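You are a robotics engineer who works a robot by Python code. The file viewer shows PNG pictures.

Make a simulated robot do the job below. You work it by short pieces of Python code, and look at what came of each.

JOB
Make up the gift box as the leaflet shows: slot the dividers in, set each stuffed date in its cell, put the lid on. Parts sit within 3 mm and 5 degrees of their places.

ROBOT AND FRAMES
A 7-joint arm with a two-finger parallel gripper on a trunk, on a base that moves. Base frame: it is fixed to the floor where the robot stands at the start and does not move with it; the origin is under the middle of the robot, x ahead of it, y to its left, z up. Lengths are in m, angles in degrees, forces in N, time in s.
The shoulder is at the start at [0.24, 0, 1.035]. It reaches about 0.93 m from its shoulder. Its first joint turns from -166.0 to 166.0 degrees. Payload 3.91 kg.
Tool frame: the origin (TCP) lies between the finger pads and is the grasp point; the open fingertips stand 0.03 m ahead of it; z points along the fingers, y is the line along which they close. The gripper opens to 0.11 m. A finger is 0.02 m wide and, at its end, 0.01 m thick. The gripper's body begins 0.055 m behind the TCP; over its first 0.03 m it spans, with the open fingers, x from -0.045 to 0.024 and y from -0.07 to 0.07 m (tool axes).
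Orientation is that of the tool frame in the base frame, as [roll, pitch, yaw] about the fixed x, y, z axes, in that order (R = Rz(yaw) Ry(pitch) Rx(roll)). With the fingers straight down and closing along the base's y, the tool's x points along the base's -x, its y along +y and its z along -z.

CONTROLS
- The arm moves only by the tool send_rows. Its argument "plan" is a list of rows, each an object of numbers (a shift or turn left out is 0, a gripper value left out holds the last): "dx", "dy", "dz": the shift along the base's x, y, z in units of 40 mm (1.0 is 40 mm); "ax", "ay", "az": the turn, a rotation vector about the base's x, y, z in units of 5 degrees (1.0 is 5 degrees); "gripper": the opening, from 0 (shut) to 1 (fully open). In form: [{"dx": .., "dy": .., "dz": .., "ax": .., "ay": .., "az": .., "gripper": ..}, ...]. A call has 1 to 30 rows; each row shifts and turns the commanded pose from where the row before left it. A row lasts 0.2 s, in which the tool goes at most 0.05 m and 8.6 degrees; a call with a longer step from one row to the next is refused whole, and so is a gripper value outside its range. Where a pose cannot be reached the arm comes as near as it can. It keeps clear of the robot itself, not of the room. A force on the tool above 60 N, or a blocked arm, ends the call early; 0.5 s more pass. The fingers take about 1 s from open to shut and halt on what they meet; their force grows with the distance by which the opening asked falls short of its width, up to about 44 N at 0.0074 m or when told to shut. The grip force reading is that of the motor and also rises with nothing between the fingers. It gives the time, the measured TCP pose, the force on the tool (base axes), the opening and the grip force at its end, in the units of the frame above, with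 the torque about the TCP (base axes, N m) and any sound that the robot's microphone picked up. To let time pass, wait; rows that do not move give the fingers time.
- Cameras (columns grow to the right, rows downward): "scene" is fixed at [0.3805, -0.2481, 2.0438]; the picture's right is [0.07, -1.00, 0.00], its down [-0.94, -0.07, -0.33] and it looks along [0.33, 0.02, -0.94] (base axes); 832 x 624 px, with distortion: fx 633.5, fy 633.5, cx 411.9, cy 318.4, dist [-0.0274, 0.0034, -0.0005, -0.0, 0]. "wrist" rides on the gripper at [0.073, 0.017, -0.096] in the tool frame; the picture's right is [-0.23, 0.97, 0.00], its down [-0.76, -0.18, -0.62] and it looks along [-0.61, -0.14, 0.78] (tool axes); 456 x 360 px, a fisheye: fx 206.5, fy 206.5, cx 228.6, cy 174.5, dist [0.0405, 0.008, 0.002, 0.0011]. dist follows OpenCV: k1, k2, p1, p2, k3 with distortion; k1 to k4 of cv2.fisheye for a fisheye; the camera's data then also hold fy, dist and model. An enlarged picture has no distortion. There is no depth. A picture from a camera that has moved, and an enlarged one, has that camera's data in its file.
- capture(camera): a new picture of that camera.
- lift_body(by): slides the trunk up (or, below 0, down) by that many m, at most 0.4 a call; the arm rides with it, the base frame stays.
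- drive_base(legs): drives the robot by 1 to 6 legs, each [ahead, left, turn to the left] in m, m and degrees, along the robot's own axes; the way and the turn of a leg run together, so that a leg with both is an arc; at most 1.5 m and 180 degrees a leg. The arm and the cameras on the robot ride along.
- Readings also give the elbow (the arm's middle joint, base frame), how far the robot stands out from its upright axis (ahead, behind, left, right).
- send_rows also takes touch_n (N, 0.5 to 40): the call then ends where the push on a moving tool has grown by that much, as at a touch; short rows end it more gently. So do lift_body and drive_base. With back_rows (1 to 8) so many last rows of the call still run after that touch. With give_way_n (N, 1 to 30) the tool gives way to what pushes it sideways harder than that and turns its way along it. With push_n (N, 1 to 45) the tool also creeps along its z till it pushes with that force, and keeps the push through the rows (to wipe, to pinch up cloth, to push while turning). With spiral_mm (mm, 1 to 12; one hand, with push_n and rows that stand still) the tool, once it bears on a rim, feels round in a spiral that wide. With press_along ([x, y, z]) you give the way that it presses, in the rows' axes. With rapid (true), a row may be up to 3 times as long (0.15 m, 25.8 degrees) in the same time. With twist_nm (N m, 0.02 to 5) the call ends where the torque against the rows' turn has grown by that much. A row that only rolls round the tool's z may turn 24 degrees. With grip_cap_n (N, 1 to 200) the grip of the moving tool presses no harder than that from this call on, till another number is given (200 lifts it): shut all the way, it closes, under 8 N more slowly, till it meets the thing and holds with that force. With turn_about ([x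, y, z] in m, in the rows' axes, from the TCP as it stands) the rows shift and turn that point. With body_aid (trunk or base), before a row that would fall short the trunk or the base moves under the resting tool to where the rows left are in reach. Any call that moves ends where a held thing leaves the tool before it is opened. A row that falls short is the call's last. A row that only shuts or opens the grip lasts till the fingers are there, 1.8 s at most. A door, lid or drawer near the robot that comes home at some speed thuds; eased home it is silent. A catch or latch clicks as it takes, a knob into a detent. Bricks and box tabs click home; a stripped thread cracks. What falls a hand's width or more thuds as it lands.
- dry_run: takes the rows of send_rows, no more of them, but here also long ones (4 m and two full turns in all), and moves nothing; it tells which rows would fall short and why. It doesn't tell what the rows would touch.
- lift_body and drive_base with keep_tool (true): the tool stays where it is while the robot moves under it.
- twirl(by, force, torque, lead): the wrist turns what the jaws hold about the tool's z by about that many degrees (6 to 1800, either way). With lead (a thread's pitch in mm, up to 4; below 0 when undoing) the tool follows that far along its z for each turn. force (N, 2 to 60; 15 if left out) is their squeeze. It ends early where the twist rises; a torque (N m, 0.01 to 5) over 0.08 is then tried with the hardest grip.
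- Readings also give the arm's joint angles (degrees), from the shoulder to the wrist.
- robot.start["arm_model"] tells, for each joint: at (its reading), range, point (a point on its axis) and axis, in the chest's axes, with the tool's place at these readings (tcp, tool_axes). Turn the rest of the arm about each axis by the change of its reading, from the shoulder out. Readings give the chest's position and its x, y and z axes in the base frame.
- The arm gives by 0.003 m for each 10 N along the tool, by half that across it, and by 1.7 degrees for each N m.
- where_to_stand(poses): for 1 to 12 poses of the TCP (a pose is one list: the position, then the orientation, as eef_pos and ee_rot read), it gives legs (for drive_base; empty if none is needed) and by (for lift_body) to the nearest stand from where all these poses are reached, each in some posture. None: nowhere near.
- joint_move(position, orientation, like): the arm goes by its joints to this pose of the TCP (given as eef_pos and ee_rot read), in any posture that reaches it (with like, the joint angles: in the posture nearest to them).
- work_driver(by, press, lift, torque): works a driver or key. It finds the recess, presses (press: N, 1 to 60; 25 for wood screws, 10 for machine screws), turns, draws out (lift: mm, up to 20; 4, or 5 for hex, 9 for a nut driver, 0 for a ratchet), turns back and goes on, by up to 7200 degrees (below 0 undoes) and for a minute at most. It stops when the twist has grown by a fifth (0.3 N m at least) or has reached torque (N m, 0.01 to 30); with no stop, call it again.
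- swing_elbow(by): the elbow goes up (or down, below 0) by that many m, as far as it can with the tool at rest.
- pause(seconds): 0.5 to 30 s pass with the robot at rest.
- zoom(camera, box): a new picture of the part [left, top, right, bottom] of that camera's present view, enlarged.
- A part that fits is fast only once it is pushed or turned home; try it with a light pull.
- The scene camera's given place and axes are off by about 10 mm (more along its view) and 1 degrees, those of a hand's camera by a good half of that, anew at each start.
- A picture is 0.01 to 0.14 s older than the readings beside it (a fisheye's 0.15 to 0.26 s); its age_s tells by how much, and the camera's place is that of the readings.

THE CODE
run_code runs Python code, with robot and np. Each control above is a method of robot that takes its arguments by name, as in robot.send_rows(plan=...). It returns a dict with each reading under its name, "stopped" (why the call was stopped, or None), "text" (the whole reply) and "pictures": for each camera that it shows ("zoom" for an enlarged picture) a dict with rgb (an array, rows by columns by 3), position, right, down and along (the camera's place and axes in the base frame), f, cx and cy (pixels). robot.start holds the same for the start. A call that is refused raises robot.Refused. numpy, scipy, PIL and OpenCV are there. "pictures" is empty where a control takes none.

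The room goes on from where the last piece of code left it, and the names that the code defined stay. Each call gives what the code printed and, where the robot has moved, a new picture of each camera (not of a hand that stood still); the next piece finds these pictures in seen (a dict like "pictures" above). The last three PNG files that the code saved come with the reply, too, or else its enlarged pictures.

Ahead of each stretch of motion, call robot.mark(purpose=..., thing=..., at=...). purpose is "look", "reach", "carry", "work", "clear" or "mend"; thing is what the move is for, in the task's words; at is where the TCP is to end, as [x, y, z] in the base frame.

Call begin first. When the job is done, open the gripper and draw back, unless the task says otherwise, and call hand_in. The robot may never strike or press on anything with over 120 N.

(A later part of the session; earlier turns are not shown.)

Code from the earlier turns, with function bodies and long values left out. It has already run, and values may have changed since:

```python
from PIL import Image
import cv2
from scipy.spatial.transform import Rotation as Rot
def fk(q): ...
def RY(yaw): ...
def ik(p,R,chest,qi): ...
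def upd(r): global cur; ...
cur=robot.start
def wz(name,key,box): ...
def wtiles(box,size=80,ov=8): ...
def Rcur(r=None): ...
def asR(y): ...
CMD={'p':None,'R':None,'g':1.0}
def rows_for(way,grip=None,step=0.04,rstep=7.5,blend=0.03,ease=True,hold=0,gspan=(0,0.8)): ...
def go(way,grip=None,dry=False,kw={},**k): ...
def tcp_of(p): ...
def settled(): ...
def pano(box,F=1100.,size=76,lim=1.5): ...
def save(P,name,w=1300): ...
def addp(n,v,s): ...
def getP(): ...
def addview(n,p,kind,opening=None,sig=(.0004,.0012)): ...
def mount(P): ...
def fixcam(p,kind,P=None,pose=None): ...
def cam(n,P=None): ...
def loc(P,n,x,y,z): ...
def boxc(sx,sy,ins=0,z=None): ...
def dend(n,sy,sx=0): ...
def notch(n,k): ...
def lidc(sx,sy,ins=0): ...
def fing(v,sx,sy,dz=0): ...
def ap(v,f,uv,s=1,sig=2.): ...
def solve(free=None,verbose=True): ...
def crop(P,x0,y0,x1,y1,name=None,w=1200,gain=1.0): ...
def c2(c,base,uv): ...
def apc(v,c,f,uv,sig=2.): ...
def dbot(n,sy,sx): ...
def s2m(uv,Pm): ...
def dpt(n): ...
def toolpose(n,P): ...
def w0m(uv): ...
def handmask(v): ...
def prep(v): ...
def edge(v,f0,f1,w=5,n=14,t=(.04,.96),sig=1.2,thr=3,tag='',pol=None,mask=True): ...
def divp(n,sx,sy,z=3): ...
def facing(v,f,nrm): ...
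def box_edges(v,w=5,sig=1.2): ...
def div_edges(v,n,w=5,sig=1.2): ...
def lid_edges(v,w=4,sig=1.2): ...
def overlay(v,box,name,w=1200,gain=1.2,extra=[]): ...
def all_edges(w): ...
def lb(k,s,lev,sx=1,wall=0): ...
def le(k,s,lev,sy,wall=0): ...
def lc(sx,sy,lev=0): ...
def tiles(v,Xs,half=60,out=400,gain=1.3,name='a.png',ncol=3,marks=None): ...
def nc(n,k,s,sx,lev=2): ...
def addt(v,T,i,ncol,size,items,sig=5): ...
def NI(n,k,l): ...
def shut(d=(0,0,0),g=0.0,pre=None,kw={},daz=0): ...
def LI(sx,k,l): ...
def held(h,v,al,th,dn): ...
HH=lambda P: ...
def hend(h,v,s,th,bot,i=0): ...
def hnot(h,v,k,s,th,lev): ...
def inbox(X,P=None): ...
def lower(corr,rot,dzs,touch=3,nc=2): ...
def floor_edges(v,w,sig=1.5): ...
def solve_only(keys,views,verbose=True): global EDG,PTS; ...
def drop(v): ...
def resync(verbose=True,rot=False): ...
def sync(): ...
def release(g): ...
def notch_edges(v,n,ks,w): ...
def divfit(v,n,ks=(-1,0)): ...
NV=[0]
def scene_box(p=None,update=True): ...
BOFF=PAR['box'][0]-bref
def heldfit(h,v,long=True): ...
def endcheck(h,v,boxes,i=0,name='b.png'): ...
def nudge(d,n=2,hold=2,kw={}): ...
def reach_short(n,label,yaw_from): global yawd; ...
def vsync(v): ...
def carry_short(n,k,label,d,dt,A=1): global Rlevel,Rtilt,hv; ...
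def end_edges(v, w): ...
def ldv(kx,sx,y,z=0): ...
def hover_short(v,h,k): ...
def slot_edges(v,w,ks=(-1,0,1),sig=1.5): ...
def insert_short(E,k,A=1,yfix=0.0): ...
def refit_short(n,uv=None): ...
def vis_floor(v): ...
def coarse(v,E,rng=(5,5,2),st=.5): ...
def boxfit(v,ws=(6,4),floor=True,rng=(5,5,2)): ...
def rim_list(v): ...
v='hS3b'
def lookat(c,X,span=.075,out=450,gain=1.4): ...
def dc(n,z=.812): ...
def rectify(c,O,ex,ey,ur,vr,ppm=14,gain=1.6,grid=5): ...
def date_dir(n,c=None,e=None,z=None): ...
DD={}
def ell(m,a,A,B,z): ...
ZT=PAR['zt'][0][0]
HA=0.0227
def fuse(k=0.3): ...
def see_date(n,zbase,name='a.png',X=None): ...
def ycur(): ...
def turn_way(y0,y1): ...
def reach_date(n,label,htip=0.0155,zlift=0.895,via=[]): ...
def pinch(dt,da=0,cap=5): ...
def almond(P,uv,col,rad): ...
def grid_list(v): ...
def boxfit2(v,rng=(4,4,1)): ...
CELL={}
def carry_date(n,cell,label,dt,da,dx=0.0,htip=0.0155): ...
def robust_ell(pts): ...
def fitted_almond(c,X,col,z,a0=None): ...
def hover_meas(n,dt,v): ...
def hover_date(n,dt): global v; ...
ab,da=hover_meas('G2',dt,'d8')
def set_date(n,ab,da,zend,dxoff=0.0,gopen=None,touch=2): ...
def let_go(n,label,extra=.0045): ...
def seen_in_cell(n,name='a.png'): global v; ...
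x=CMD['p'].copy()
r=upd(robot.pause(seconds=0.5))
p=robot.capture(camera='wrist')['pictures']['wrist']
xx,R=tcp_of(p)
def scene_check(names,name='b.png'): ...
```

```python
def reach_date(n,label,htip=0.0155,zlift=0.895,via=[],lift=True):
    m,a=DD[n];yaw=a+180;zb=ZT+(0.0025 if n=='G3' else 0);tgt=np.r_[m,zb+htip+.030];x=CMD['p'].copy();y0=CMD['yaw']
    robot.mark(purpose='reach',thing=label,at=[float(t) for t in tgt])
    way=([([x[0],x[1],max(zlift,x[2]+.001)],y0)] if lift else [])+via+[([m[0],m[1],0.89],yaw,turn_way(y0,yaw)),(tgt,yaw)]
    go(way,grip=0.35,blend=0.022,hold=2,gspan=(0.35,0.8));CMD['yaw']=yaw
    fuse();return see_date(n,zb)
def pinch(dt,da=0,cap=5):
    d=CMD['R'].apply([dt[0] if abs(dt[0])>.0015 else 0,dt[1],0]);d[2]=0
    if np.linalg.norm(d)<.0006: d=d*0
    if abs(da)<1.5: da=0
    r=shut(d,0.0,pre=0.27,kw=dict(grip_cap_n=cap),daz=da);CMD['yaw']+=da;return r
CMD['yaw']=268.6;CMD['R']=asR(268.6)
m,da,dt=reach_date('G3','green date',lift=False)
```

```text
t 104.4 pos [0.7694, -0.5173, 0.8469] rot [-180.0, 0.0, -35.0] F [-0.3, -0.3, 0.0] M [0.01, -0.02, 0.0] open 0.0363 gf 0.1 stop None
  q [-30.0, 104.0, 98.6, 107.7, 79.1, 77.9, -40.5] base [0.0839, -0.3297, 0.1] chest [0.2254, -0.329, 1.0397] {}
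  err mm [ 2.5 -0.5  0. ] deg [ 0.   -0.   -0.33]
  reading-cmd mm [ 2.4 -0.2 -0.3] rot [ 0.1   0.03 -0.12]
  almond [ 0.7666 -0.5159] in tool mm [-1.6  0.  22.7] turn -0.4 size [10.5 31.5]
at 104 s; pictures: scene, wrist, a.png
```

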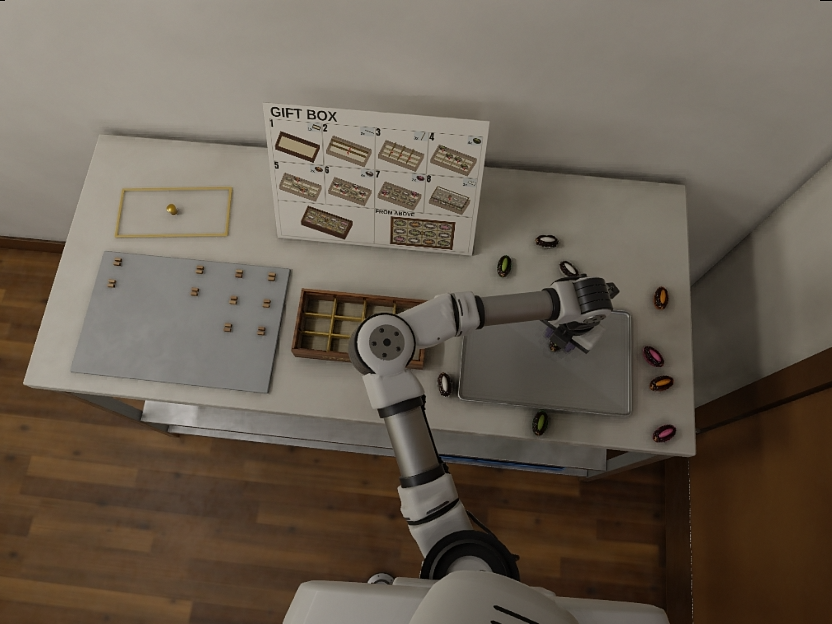

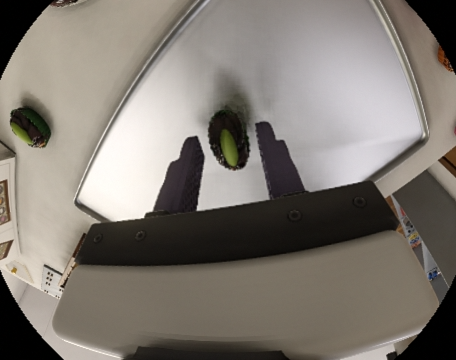

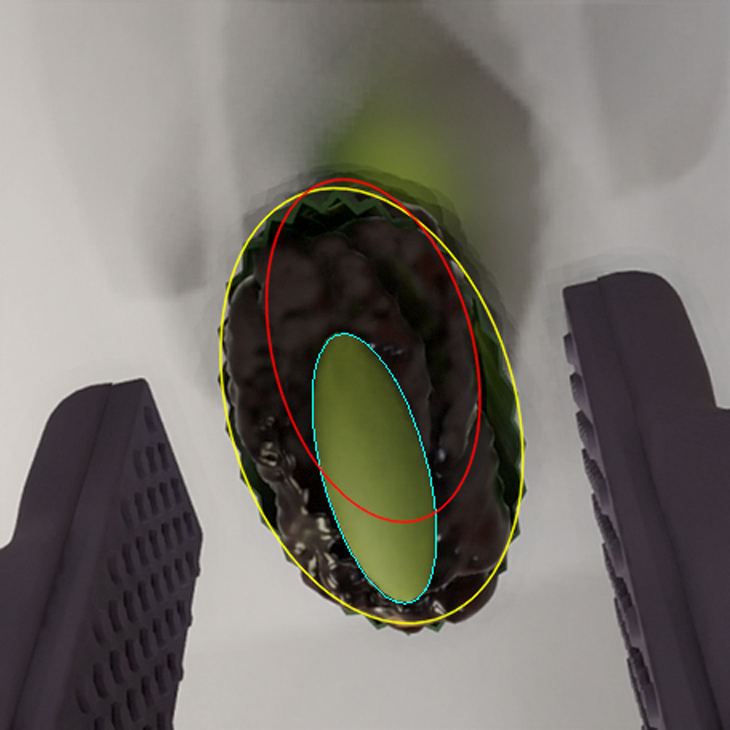

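```python
r=pinch(dt,da)
m,da,dt=see_date('G3',ZT+.0025)
```

```text
t 105.5 pos [0.7667, -0.5163, 0.8462] rot [-180.0, 0.0, -35.0] F [-0.2, 0.6, -0.6] M [-0.01, -0.01, 0.01] open 0.0284 gf 8.7 stop None
  q [-30.2, 104.0, 98.6, 108.1, 79.1, 77.8, -40.8] base [0.0839, -0.3297, 0.1] chest [0.2254, -0.3291, 1.0396] {}
  almond [ 0.7668 -0.5159] in tool mm [ 0.1 -0.  22.7] turn 0.0 size [10.4 31.5]
at 106 s; pictures: scene, wrist, a.png
```

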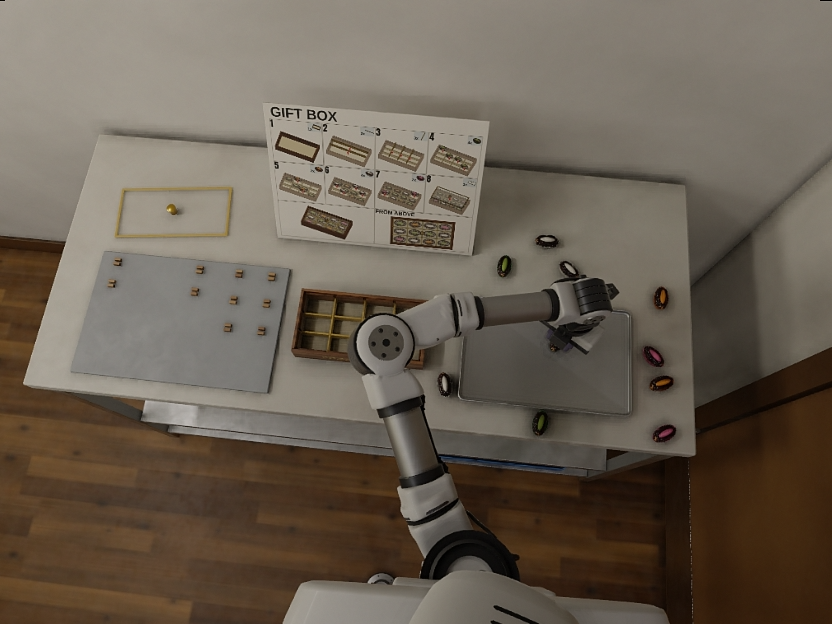

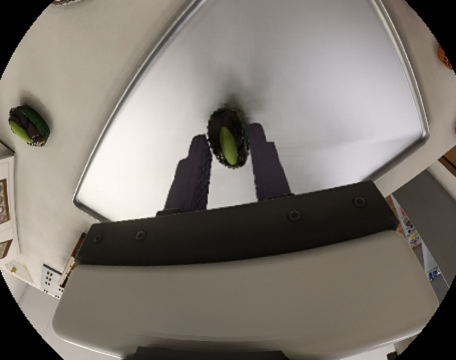

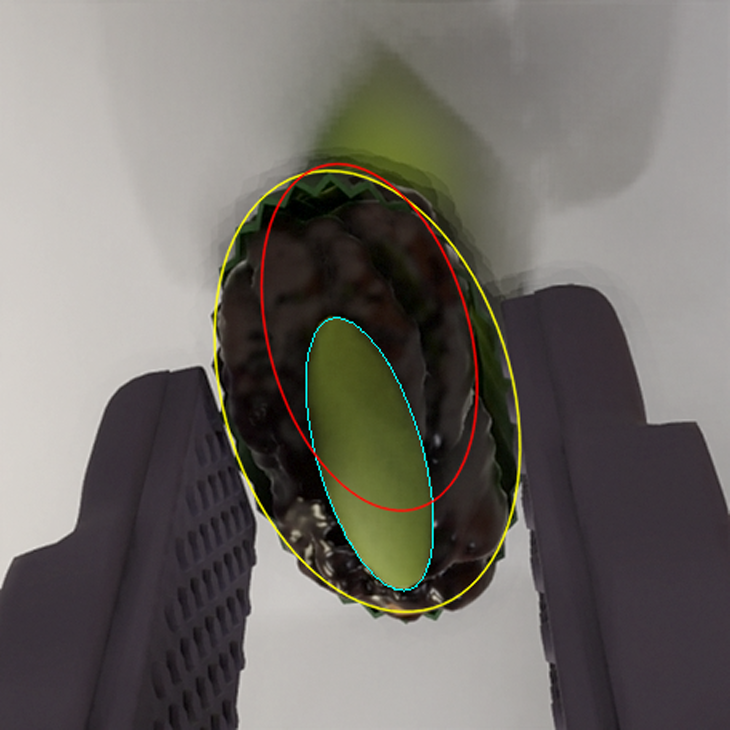

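```python
R=tcp_of(robot.capture(camera='wrist')['pictures']['wrist'])[1].as_matrix()
p=robot.zoom(camera='wrist',box=[185,105,255,175])['pictures']['zoom'];c=fixcam(p,'w',pose=(CMD['p'],R))
im=rectify(c,CMD['p']+R@[0,-.0145,0],R[:,0],R[:,2],(-22,22),(8,42),22,2.2,2)
Image.fromarray(im).save('a.png')
S=robot.zoom(camera='scene',box=[535,322,585,362])['pictures']['zoom'];save(crop(S,0,0,832,627,None,832,1.6),'b.png')
```

```text
at 106 s; pictures: a.png, b.png
```

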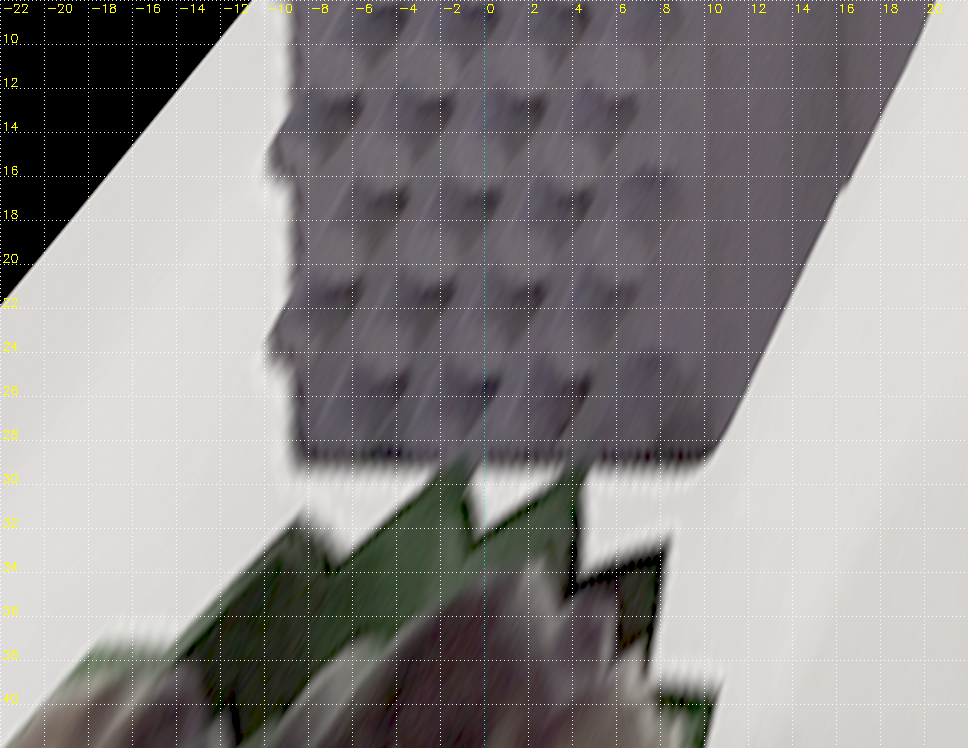

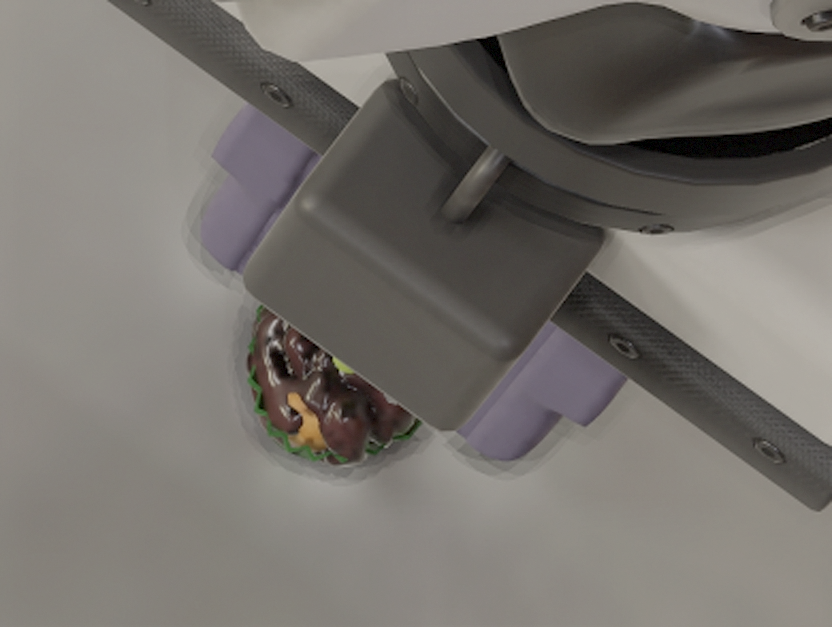

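```python
x=CMD['p'];robot.mark(purpose='mend',thing='green date',at=[float(x[0]),float(x[1]),float(x[2]+.002)])
r=upd(robot.send_rows(plan=[dict(gripper=0.295),dict(dz=2.0/40),dict(dx=0.),dict(gripper=0.0),dict(dx=0.),dict(dx=0.)],grip_cap_n=5))
CMD['p']=CMD['p']+[0,0,.002]
m,da,dt=see_date('G3',ZT+.0045)
```

```text
t 109.4 pos [0.7663, -0.5162, 0.8506] rot [179.9, 0.2, -35.0] F [-0.8, -0.9, 2.6] M [-0.01, 0.0, -0.01] open 0.02 gf 6.0 stop None
  q [-30.3, 104.2, 98.2, 107.9, 78.6, 78.2, -40.5] base [0.0839, -0.3297, 0.1] chest [0.2253, -0.329, 1.0397] {}
  almond [ 0.768  -0.5175] in tool mm [ 2.1  0.5 22.7] turn 1.4 size [10.1 30.7]
at 109 s; pictures: scene, wrist, a.png
```

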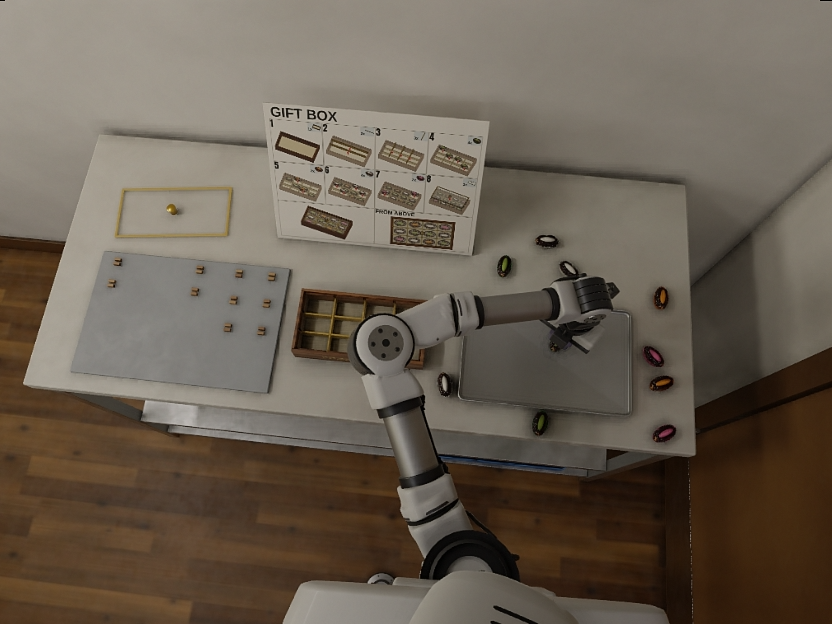

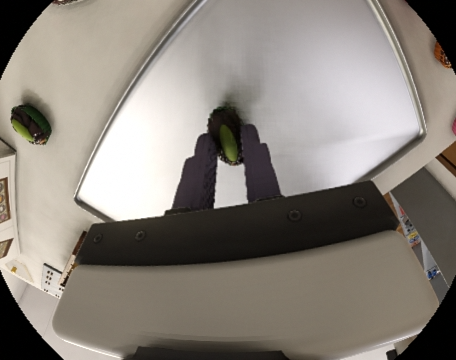

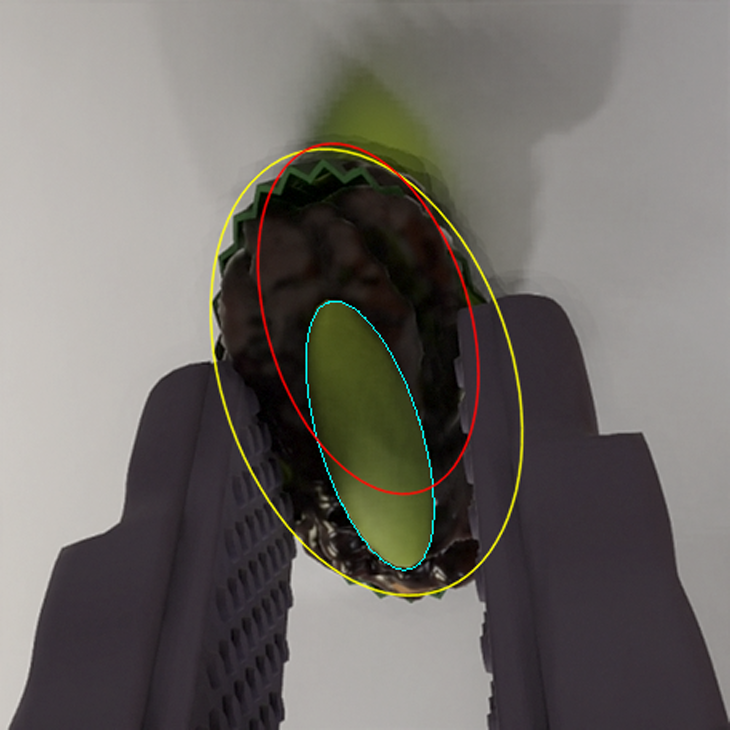

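```python
P=getP();hv_=loc(P,'box',0,.03045,.859)
robot.mark(purpose='carry',thing='green date',at=[float(t) for t in hv_])
r=nudge((0,0,12),n=3,hold=2)
m,da,dt=see_date('G3',CMD['p'][2]-.0241-HA)
```

```text
t 110.5 pos [0.7674, -0.5145, 0.861] rot [179.8, 0.2, -35.0] F [-0.1, 0.2, -0.9] M [-0.02, -0.01, 0.0] open 0.0199 gf 5.6 stop None
  q [-30.7, 105.0, 97.2, 107.9, 77.5, 78.9, -40.2] base [0.0839, -0.3297, 0.1] chest [0.2255, -0.329, 1.0396] {}
  cam tcp [ 0.7666 -0.5155  0.8605] [179.87   0.22 -34.89] mean vs cmd mm [ 0.3  0.9 -0. ] deg [ 0.02  0.26 -0.22] | eef-cam [0.8 1.  0.5]
  almond [ 0.7678 -0.5161] in tool mm [ 1.3  0.3 24.1] turn 1.5 size [10.2 31. ]
at 111 s; pictures: scene, wrist, a.png
```

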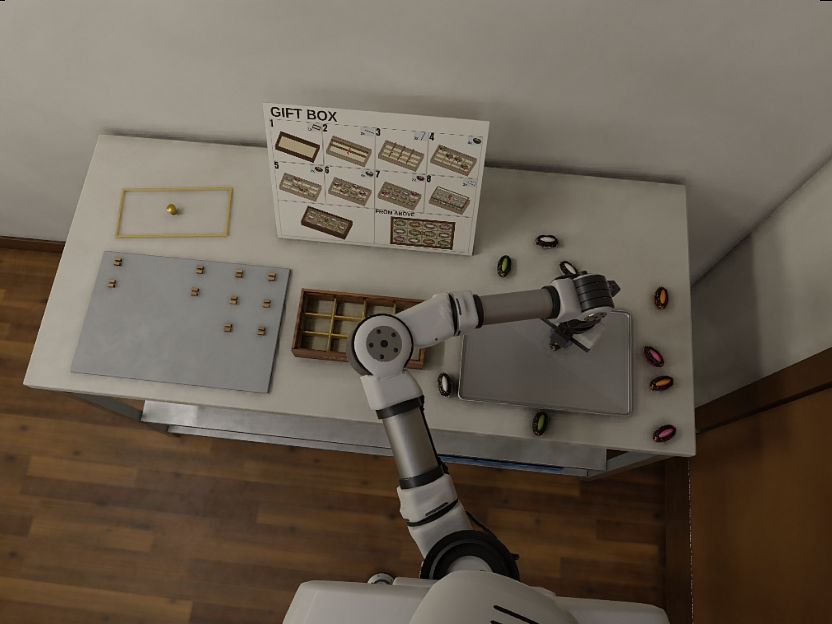

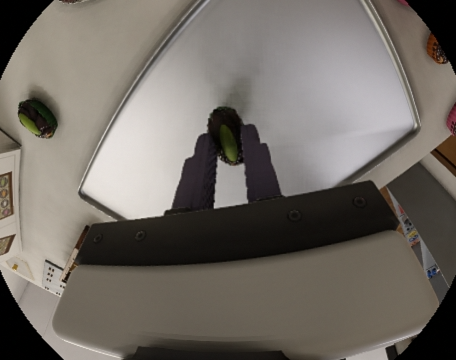

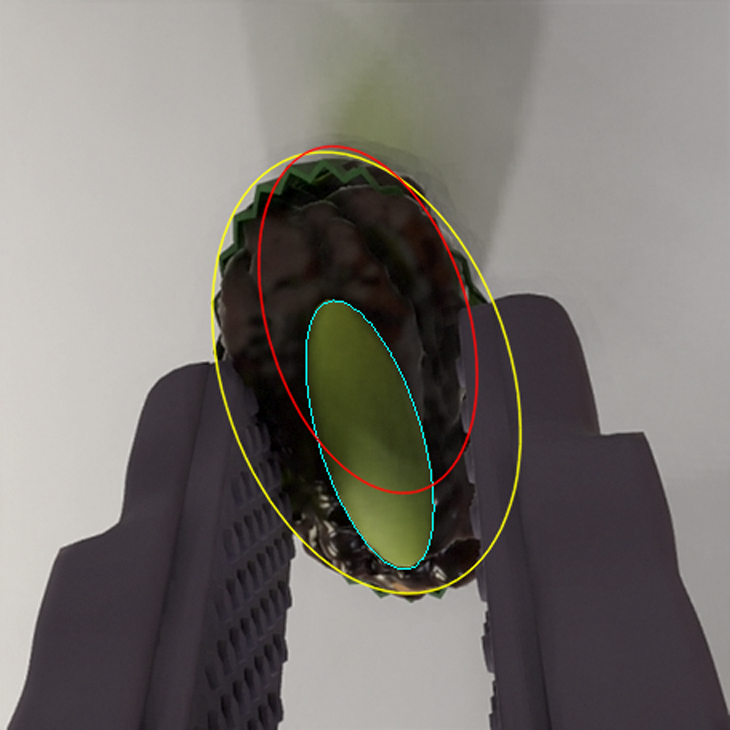

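```python
ab,da=carry_date('G3',(0,30.45),'green date',dt,da,htip=0.0168)
```

```text
t 113.9 pos [0.7664, -0.0889, 0.8855] rot [-179.8, 0.3, -94.0] F [0.2, 0.3, -0.2] M [0.0, -0.02, 0.03] open 0.0199 gf 6.4 stop None
  q [-80.3, 98.2, 89.0, 102.8, 82.1, 89.1, 71.5] base [0.0839, -0.3297, 0.1] chest [0.2254, -0.329, 1.0397] {}
  err mm [-0.3 -1.8 -1.8] deg [ 0.29 -0.22 -0.38]
  reading-cmd mm [-0.1 -2.1 -1.7] rot [ 0.22 -0.22 -0.3 ]
v_d11 [-0.2  0.8  0.8 -0.7 -0.7 -0.2] +- [0.1 0.1 0.1 1.3 1.4 0.9]
[('rim', 13, 0.5, 0.2), ('rim', 13, 0.2, 0.4), ('floor', 11, 0.4, 1.2), ('floor', 15, -0.8, 1.4), ('grid', 20, 1.8, 0.4), ('grid', 20, -1.5, 0.2), ('grid', 3, -2.8, 0.0)] []
  coarse (np.float64(0.0), np.float64(0.5), np.float64(1.0)) tool in box [  0.244   30.0889 886.4713] [-179.76    0.2   -93.94]
  vision tcp [ 0.7666 -0.0888  0.8865] vs cmd [-0.1 -0.7 -0.1]
  almond in box [  0.0239  28.851  862.3702] off cell [ 0.0239 -1.599 ] turn -0.3 in tool [ 1.3  0.3 24.1] size [10.3 30.9]
at 114 s; pictures: scene, wrist, a.png
```

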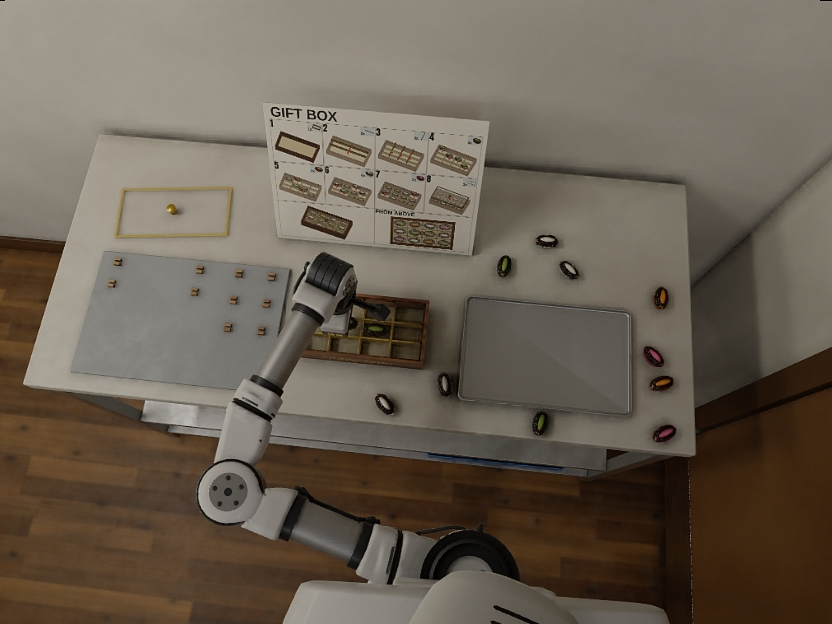

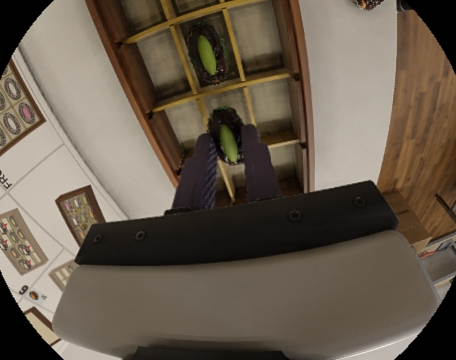

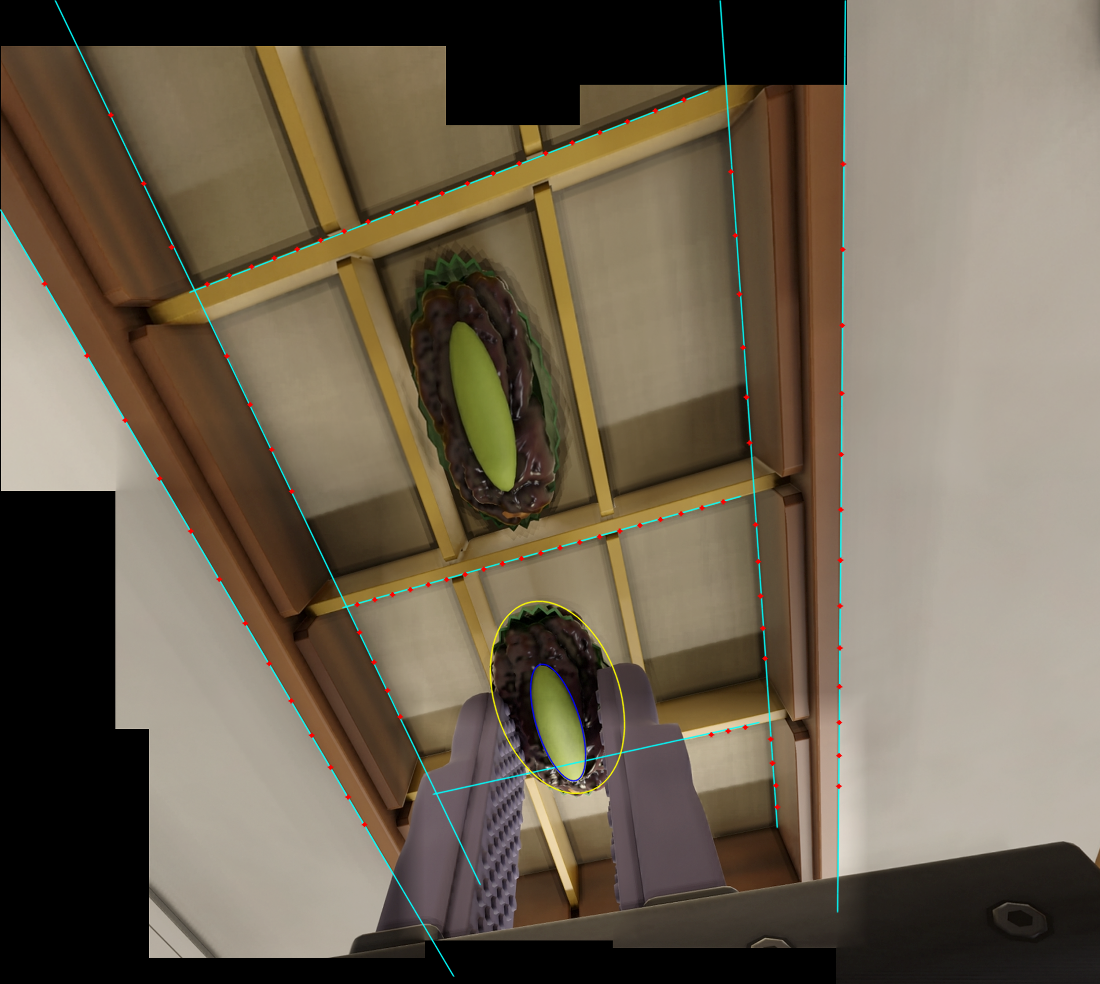

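```python
def wrist_check(names,v):
    P=getP();c=cam(v)
    for n in names:
        z=P['lin'][3]+HA;X=loc(P,'box',CELL[n][0]/1000,CELL[n][1]/1000,z)
        m,a,sz,e,cs=fitted_almond(c,X,n[0],z,88.);ab=inbox(np.r_[m,z])*1000;da=(a-np.degrees(P['box'][2]))%180-90
        print('  %s (wrist) off cell %s turn %.1f size %s'%(n,(ab[:2]-CELL[n]).round(1),da,(sz*1000).round(1)))
wrist_check(['G2'],v)
P=getP();ex=Rot.from_euler('z',P['box'][2]).apply([1,0,0]);ey=Rot.from_euler('z',P['box'][2]).apply([0,1,0])
Image.fromarray(rectify(cam(v),loc(P,'box',0,-.03045,P['lin'][3]+.014),-ey,-ex,(-36,36),(-24,24),14,1.4)).save('a.png')
```

```text
G2 (wrist) off cell [0.7 0.7] turn 0.3 size [10.3 30.8]
at 114 s; pictures: a.png
```

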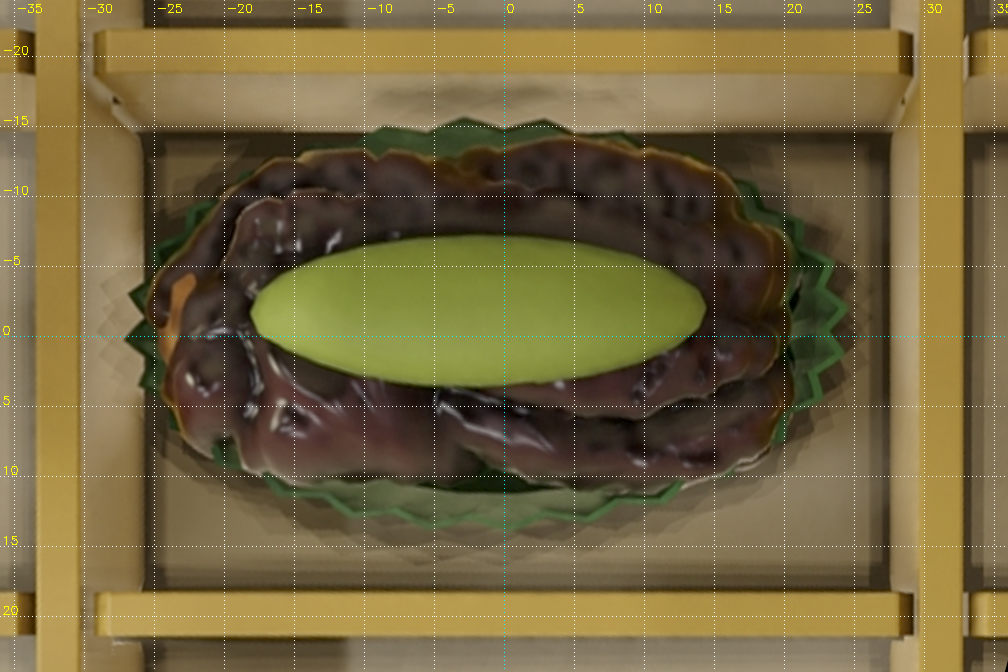

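```python
YB=np.array([0,0.7,0])
def let_go(n,label,extra=.0045):
    x=CMD['p'];robot.mark(purpose='clear',thing=label,at=[float(x[0]),float(x[1]),0.895])
    g=(cur['opening']+extra)/.11;r=upd(robot.send_rows(plan=[dict(gripper=g),dict(dx=0.)]));CMD['g']=g
r=set_date('G3',ab+YB,da,0.8587)
assert not r['stopped'] or r['eef_pos'][2]<0.861
let_go('G3','green date')
m,da,dt=reach_date('G1','green date',htip=0.016)
b,_=scene_check(['G2','G3'])
```

```text
t 115.9 pos [0.7663, -0.086, 0.8603] rot [-179.8, 0.3, -94.0] F [-0.2, -0.1, -0.2] M [0.02, -0.01, -0.02] open 0.0199 gf 5.9 stop None
  q [-80.4, 95.6, 91.0, 103.1, 85.1, 87.7, 71.4] base [0.0839, -0.3297, 0.1] chest [0.2248, -0.3296, 1.0414] {}
  reading-cmd mm [-0.9  1.7  0.5] rot [ 0.11 -0.22 -0.17]
t 117.4 pos [0.7663, -0.0861, 0.8603] rot [-179.8, 0.3, -94.0] F [-0.7, -0.2, -0.3] M [-0.01, -0.02, 0.02] open 0.0238 gf 0.0 stop None
  q [-80.4, 95.6, 91.0, 103.1, 85.1, 87.7, 71.4] base [0.0839, -0.3297, 0.1] chest [0.2247, -0.3296, 1.0414] {}
t 120.7 pos [0.9246, -0.4055, 0.8445] rot [-179.8, 0.3, -11.4] F [0.3, -0.8, -0.4] M [0.0, -0.01, -0.01] open 0.0391 gf 0.0 stop None
  q [-30.8, 98.1, 98.8, 77.3, 80.0, 83.6, -33.9] base [0.0839, -0.3297, 0.1] chest [0.2248, -0.3297, 1.0414] {}
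  err mm [-0.5 -1.2 -0.4] deg [ 0.25  0.26 -0.35]
  reading-cmd mm [-0.4 -1.4 -0.1] rot [ 0.22  0.21 -0.11]
  almond [ 0.9269 -0.4044] in tool mm [ 2.  -0.8 23.3] turn 0.1 size [10.2 30.8]
box [ 765.3 -119.3  -36.9] moved [ 0.  -0.4  0.3]
  G2 off cell [6.5 5.9] turn 15.9 size [11.8 31.8]
  G3 off cell [-0.8  2.1] turn -0.2 size [10.8 31.3]
at 121 s; pictures: scene, wrist, a.png, b.png
```

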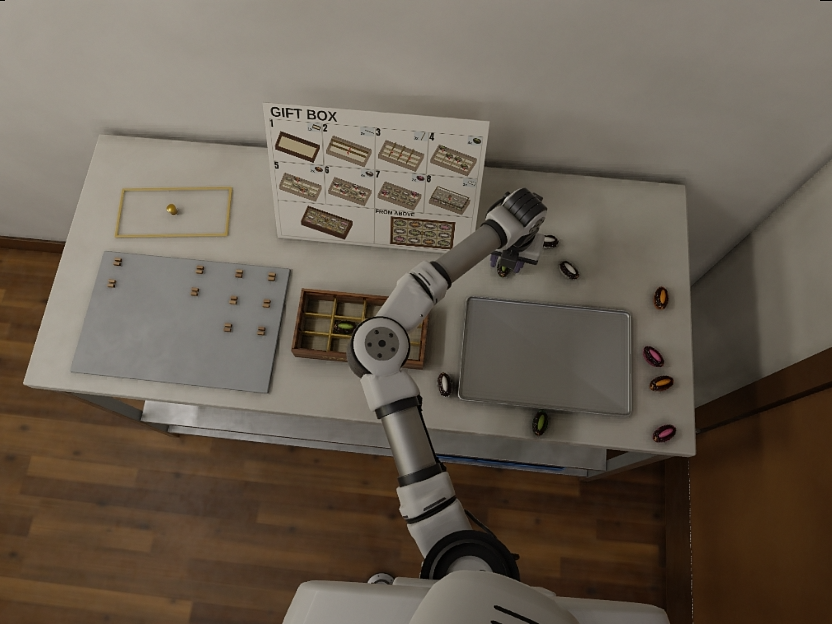

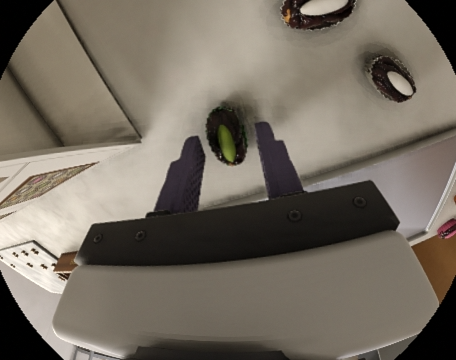

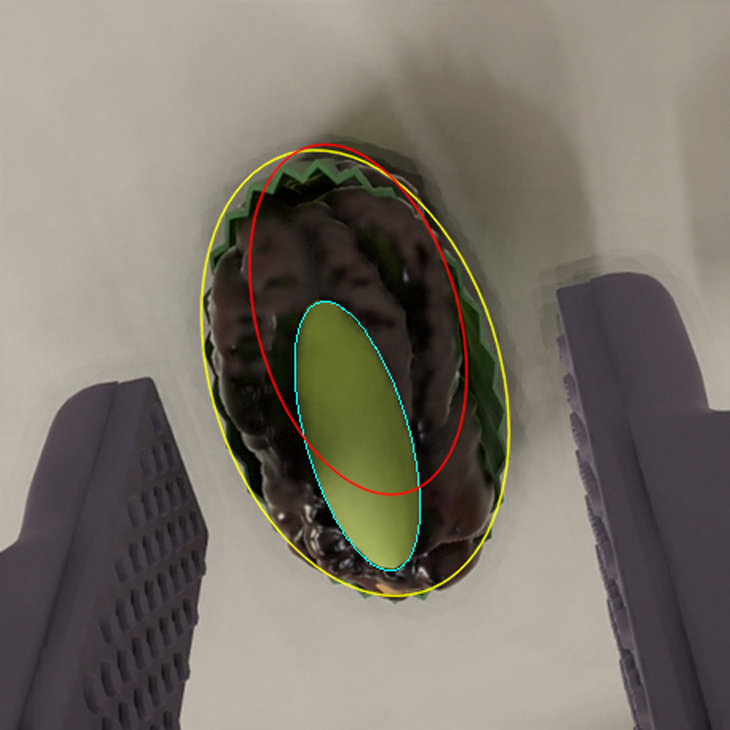

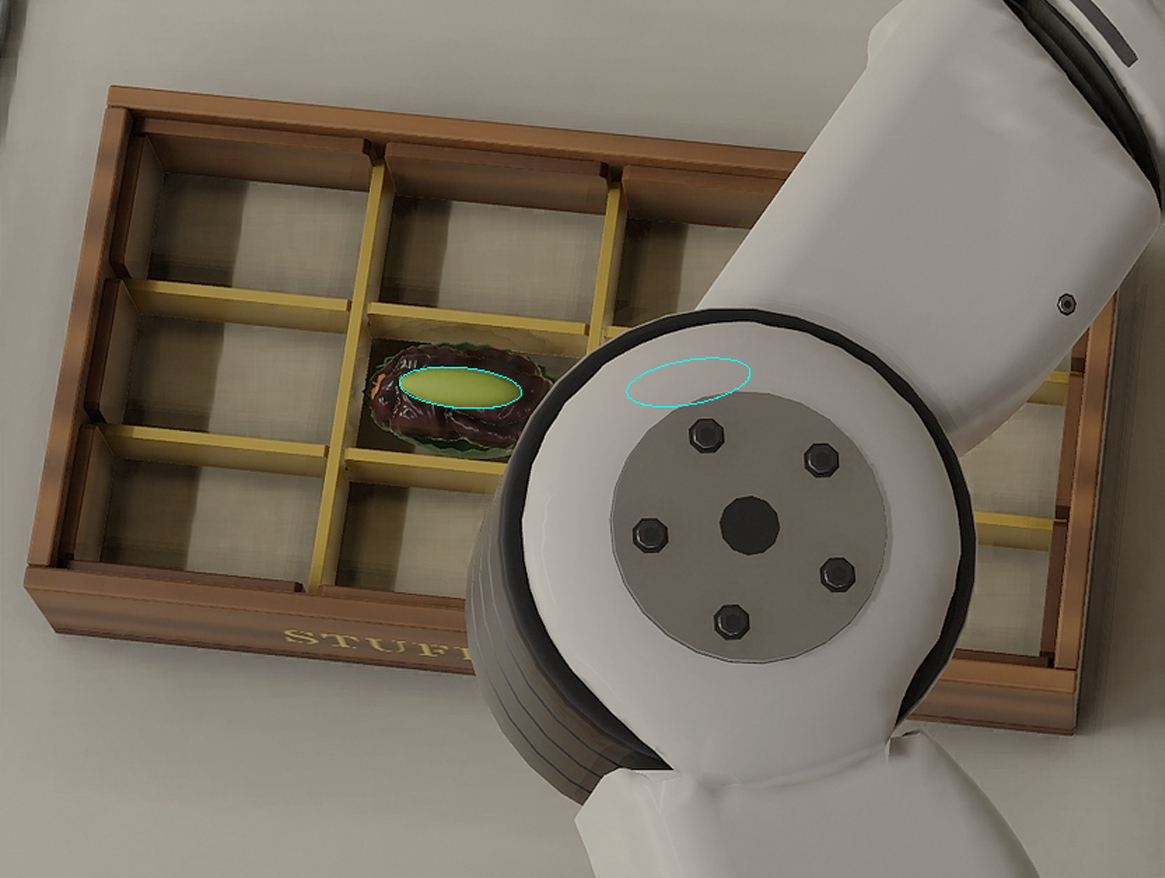

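```python
def pinch(dt,da=0,cap=5):
    d=CMD['R'].apply([dt[0] if abs(dt[0])>.0015 else 0,dt[1],0]);d[2]=0
    if np.linalg.norm(d)<.0006: d=d*0
    if abs(da)<1.5: da=0
    rows=[dict(dx=d[0]/.04,dy=d[1]/.04,az=da/5,gripper=0.295),dict(dx=0.),dict(gripper=0.0),dict(dx=0.),dict(dx=0.)]
    r=upd(robot.send_rows(plan=rows,grip_cap_n=cap));CMD['p']=CMD['p']+d;CMD['yaw']+=da;CMD['R']=asR(CMD['yaw']);CMD['g']=0;return r
def held_depth(op): return float(np.clip(.0229+(0.0215-op)*.8,.022,.025))
def grab(n,dt,da):
    r=pinch(dt,da);dep=held_depth(r['opening'])
    m,da,dt=see_date(n,CMD['p'][2]-dep-HA)
    assert 0.0185<r['opening']<0.0245,'grip width'
    return da,dt,dep-.0073
da,dt,ht=grab('G1',dt,da)
ab,da=carry_date('G1',(39,91.45),'green date',dt,da,dx=-1.0,htip=ht)
wrist_check(['G3'],v)
```

```text
t 123.5 pos [0.927, -0.4048, 0.8477] rot [-179.8, 0.2, -11.4] F [0.7, -0.3, 2.5] M [0.02, -0.01, 0.0] open 0.0199 gf 7.5 stop None
  q [-30.7, 98.2, 98.7, 76.9, 79.9, 83.8, -33.5] base [0.0839, -0.3297, 0.1] chest [0.2246, -0.3296, 1.0415] {}
  almond [ 0.9269 -0.4047] in tool mm [-0.   0.3 24.2] turn 1.1 size [10.1 30.9]
t 124.5 pos [0.9262, -0.404, 0.8761] rot [-179.8, 0.2, -11.5] F [0.1, 0.1, 0.0] M [0.0, -0.04, 0.01] open 0.0108 gf 0.1 stop stopped in row 3: the held thing left the tool; the commanded pose is now the measured one
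  q [-31.0, 100.4, 97.1, 76.7, 78.1, 85.9, -33.1] base [0.0841, -0.3298, 0.1] chest [0.2247, -0.3297, 1.0414] {}
time_s: 124.5
eef_pos: [0.9262, -0.404, 0.8761]
ee_rot: [-179.8, 0.2, -11.5]
force: [0.1, 0.1, 0.0]
moment: [0.0, -0.04, 0.01]
opening: 0.0108
grip_force: 0.1
joint angles: [-31.0, 100.4, 97.1, 76.7, 78.1, 85.9, -33.1]
elbow: [0.6462, -0.1795, 1.1033]
joints allow a turn about the tool's z of: [200.0, -140.0]
trunk travel left (down, up): [-0.555, 0.127]
robot x, y, heading: [0.0841, -0.3298, 0.1]
stands out: [0.938, 0.34, 0.34, 0.34]
chest position: [0.2247, -0.3297, 1.0414]
chest axes: [[1.0, -0.0001, 0.0002], [0.0001, 1.0, 0.0], [-0.0002, 0.0, 1.0]]
stopped in row 3: the held thing left the tool; the commanded pose is now the measured one
  reading-cmd mm [-0.1  0.8 30.9] rot [ 0.22  0.23 -0.42]
Traceback (most recent call last):
  File "code58", line 31, in boxfit2
    solve_only(['v_'+v],[v],verbose=i==1)
    ~~~~~~~~~~^^^^^^^^^^^^^^^^^^^^^^^^^^^
  File "code31", line 18, in solve_only
    o=solve(free=keys,verbose=verbose)
  File "code14", line 84, in solve
    s=least_squares(res,x0,x_scale='jac',max_nfev=30)
  File "code14", line 82, in res
    r=np.concatenate(out);r=np.sign(r)*np.sqrt(8*(np.sqrt(1+r*r/4)-1))
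ValueError: need at least one array to concatenate
at 125 s; pictures: scene, wrist, a.png
```

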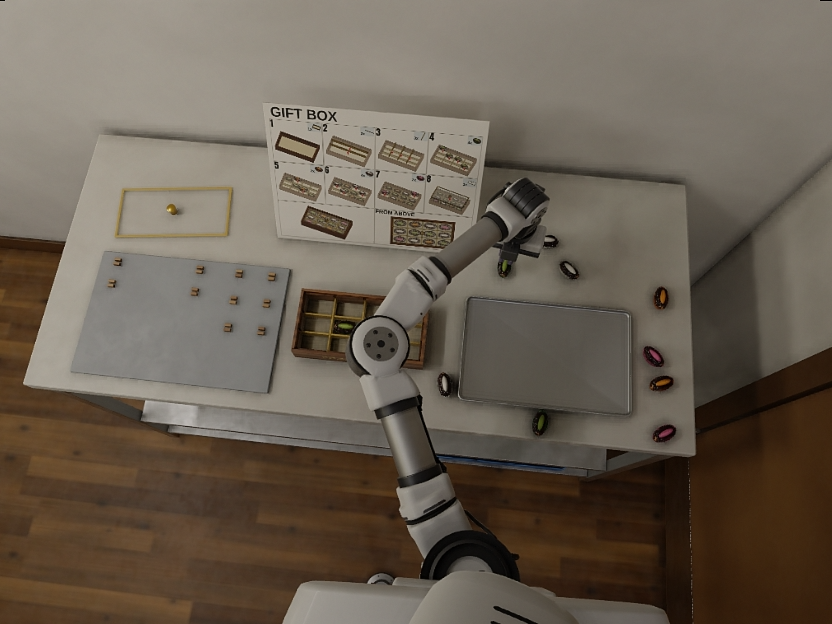

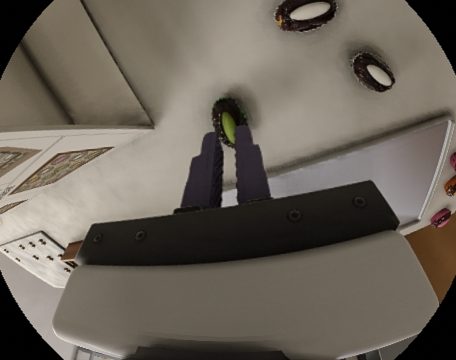

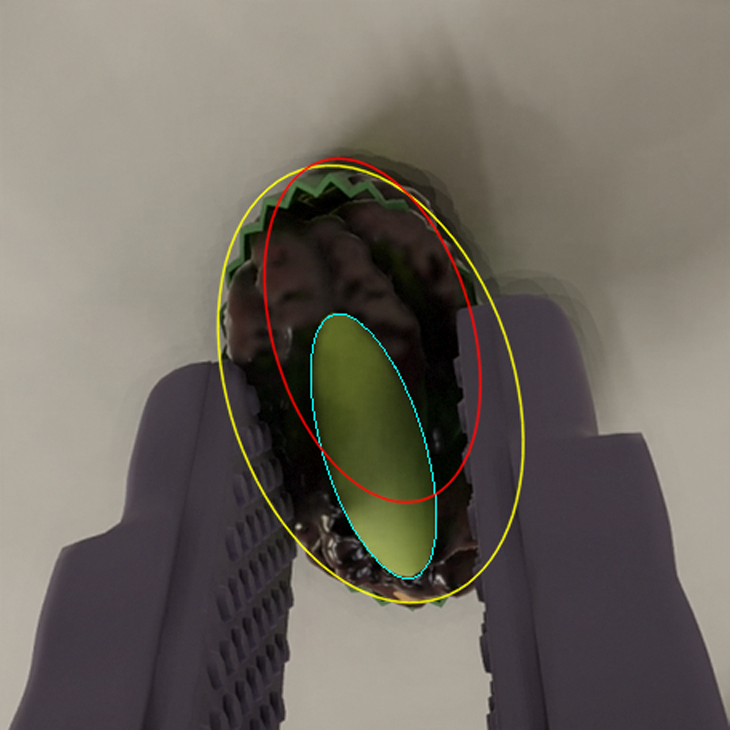

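```python
p=robot.capture(camera='wrist')['pictures']['wrist'];xx,R=tcp_of(p);CMD['p']=(xx+np.array(cur['eef_pos']))/2;CMD['R']=R;CMD['yaw']=348.9
GO=0.025/.11;ZPRE=ZT+.026+.03
robot.mark(purpose='mend',thing='green date',at=[0.9265,-0.4046,0.843])
go([([0.9265,-0.4046,ZPRE],CMD['yaw'])],grip=GO,step=0.012,hold=3,gspan=(0,.3))
fuse();m,da,dt=see_date('G1',ZT)
```

```text
t 126.0 pos [0.9267, -0.4051, 0.8549] rot [-179.9, 0.3, -11.5] F [0.7, 0.0, 0.0] M [0.01, 0.0, 0.01] open 0.0246 gf 0.0 stop None
  q [-30.9, 98.9, 98.4, 77.0, 79.3, 84.3, -33.3] base [0.0839, -0.3297, 0.1] chest [0.2247, -0.3297, 1.0414] {}
  err mm [ 0.2 -0.5  0. ] deg [ 0.16  0.27 -0.4 ]
  reading-cmd mm [ 0.4 -0.  -0.2] rot [ 0.14  0.21 -0.35]
  almond [ 0.9259 -0.4051] in tool mm [-0.5  0.6 33.2] turn 4.3 size [10.4 31.1]
at 126 s; pictures: scene, wrist, a.png
```

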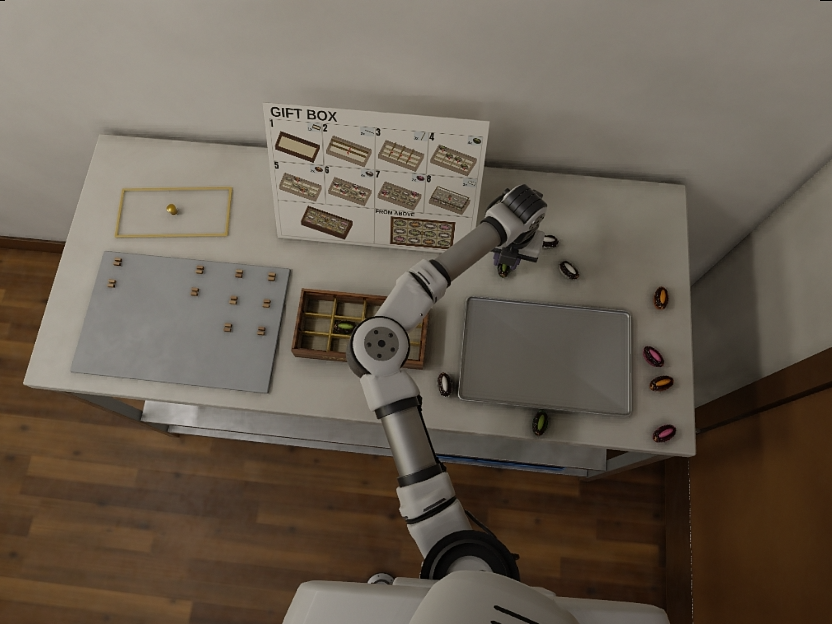

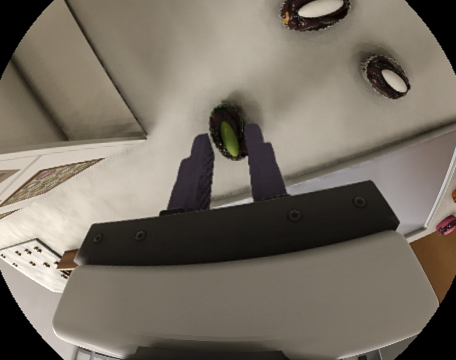

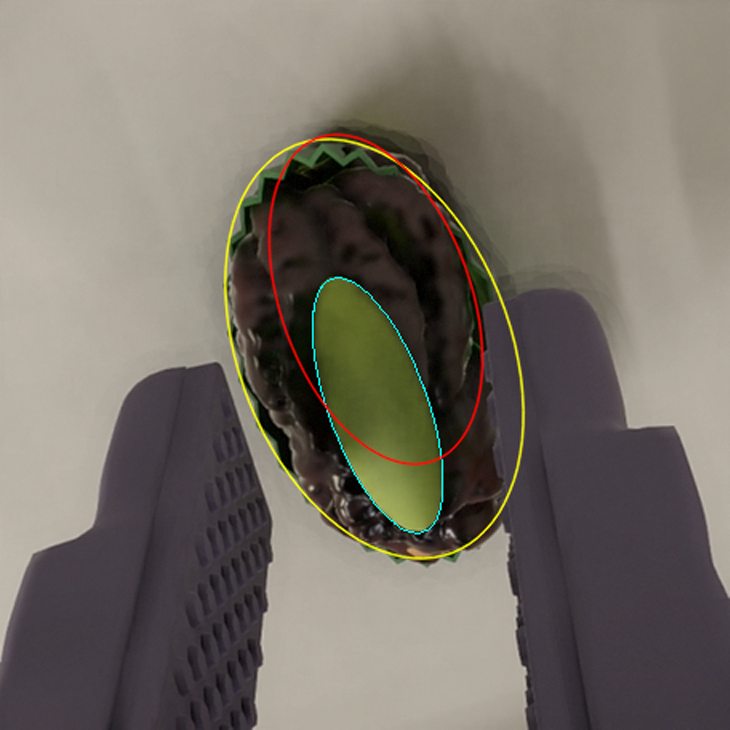

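```python
def feel_pinch(n,dt,da,cap=5):
    d=CMD['R'].apply([dt[0] if abs(dt[0])>.001 else 0,dt[1] if abs(dt[1])>.0004 else 0,0]);d[2]=0
    if abs(da)<1.0: da=0
    dz=[1.5,2.,2.8,2.2]+[1.1]*7
    rows=[dict(dx=(d[0]/.08 if i<2 else 0.),dy=(d[1]/.08 if i<2 else 0.),dz=-z/40,az=(da/10 if i<2 else 0.)) for i,z in enumerate(dz)]
    z0=CMD['p'][2]
    r=upd(robot.send_rows(plan=rows,touch_n=1.5));CMD['p']=CMD['p']+d;CMD['yaw']+=da;CMD['R']=asR(CMD['yaw'])
    zr=(r['eef_pos'][2]+tcp_of(robot.capture(camera='wrist')['pictures']['wrist'])[0][2])/2
    print('  tips above table',round((zr-.03-ZT)*1000,1));CMD['p'][2]=zr
    assert r['stopped'] and abs(zr-.03-ZT-.014)<.003,'no rim felt'
    r=upd(robot.send_rows(plan=[dict(gripper=0.0),dict(dx=0.)],grip_cap_n=cap));CMD['g']=0
    m,da,dt=see_date(n,CMD['p'][2]-.0213-HA)
    return da,dt,r
da,dt,r=feel_pinch('G1',dt,da)
```

```text
t 128.3 pos [0.9256, -0.4053, 0.8437] rot [-179.7, -0.2, -6.9] F [0.3, 0.7, 0.4] M [-0.04, -0.01, -0.01] open 0.0246 gf 0.0 stop stopped in row 9: the force on the tool changed by as much as was asked; the commanded pose now lies on the row's line, as far along as the tool got
  q [-30.9, 98.4, 99.3, 77.7, 80.0, 83.0, -38.6] base [0.0839, -0.3297, 0.1] chest [0.2247, -0.3296, 1.0414] {}
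  tips above table 15.3
t 129.2 pos [0.9255, -0.4055, 0.8441] rot [-179.8, -0.2, -6.9] F [0.9, -0.1, 2.1] M [-0.03, 0.01, -0.02] open 0.0214 gf 10.8 stop None
  q [-30.9, 98.4, 99.2, 77.7, 80.0, 83.0, -38.6] base [0.0839, -0.3297, 0.1] chest [0.2246, -0.3297, 1.0415] {}
  almond [ 0.9276 -0.4057] in tool mm [ 1.   0.4 21.3] turn 0.3 size [10.1 30.8]
at 129 s; pictures: scene, wrist, a.png
```

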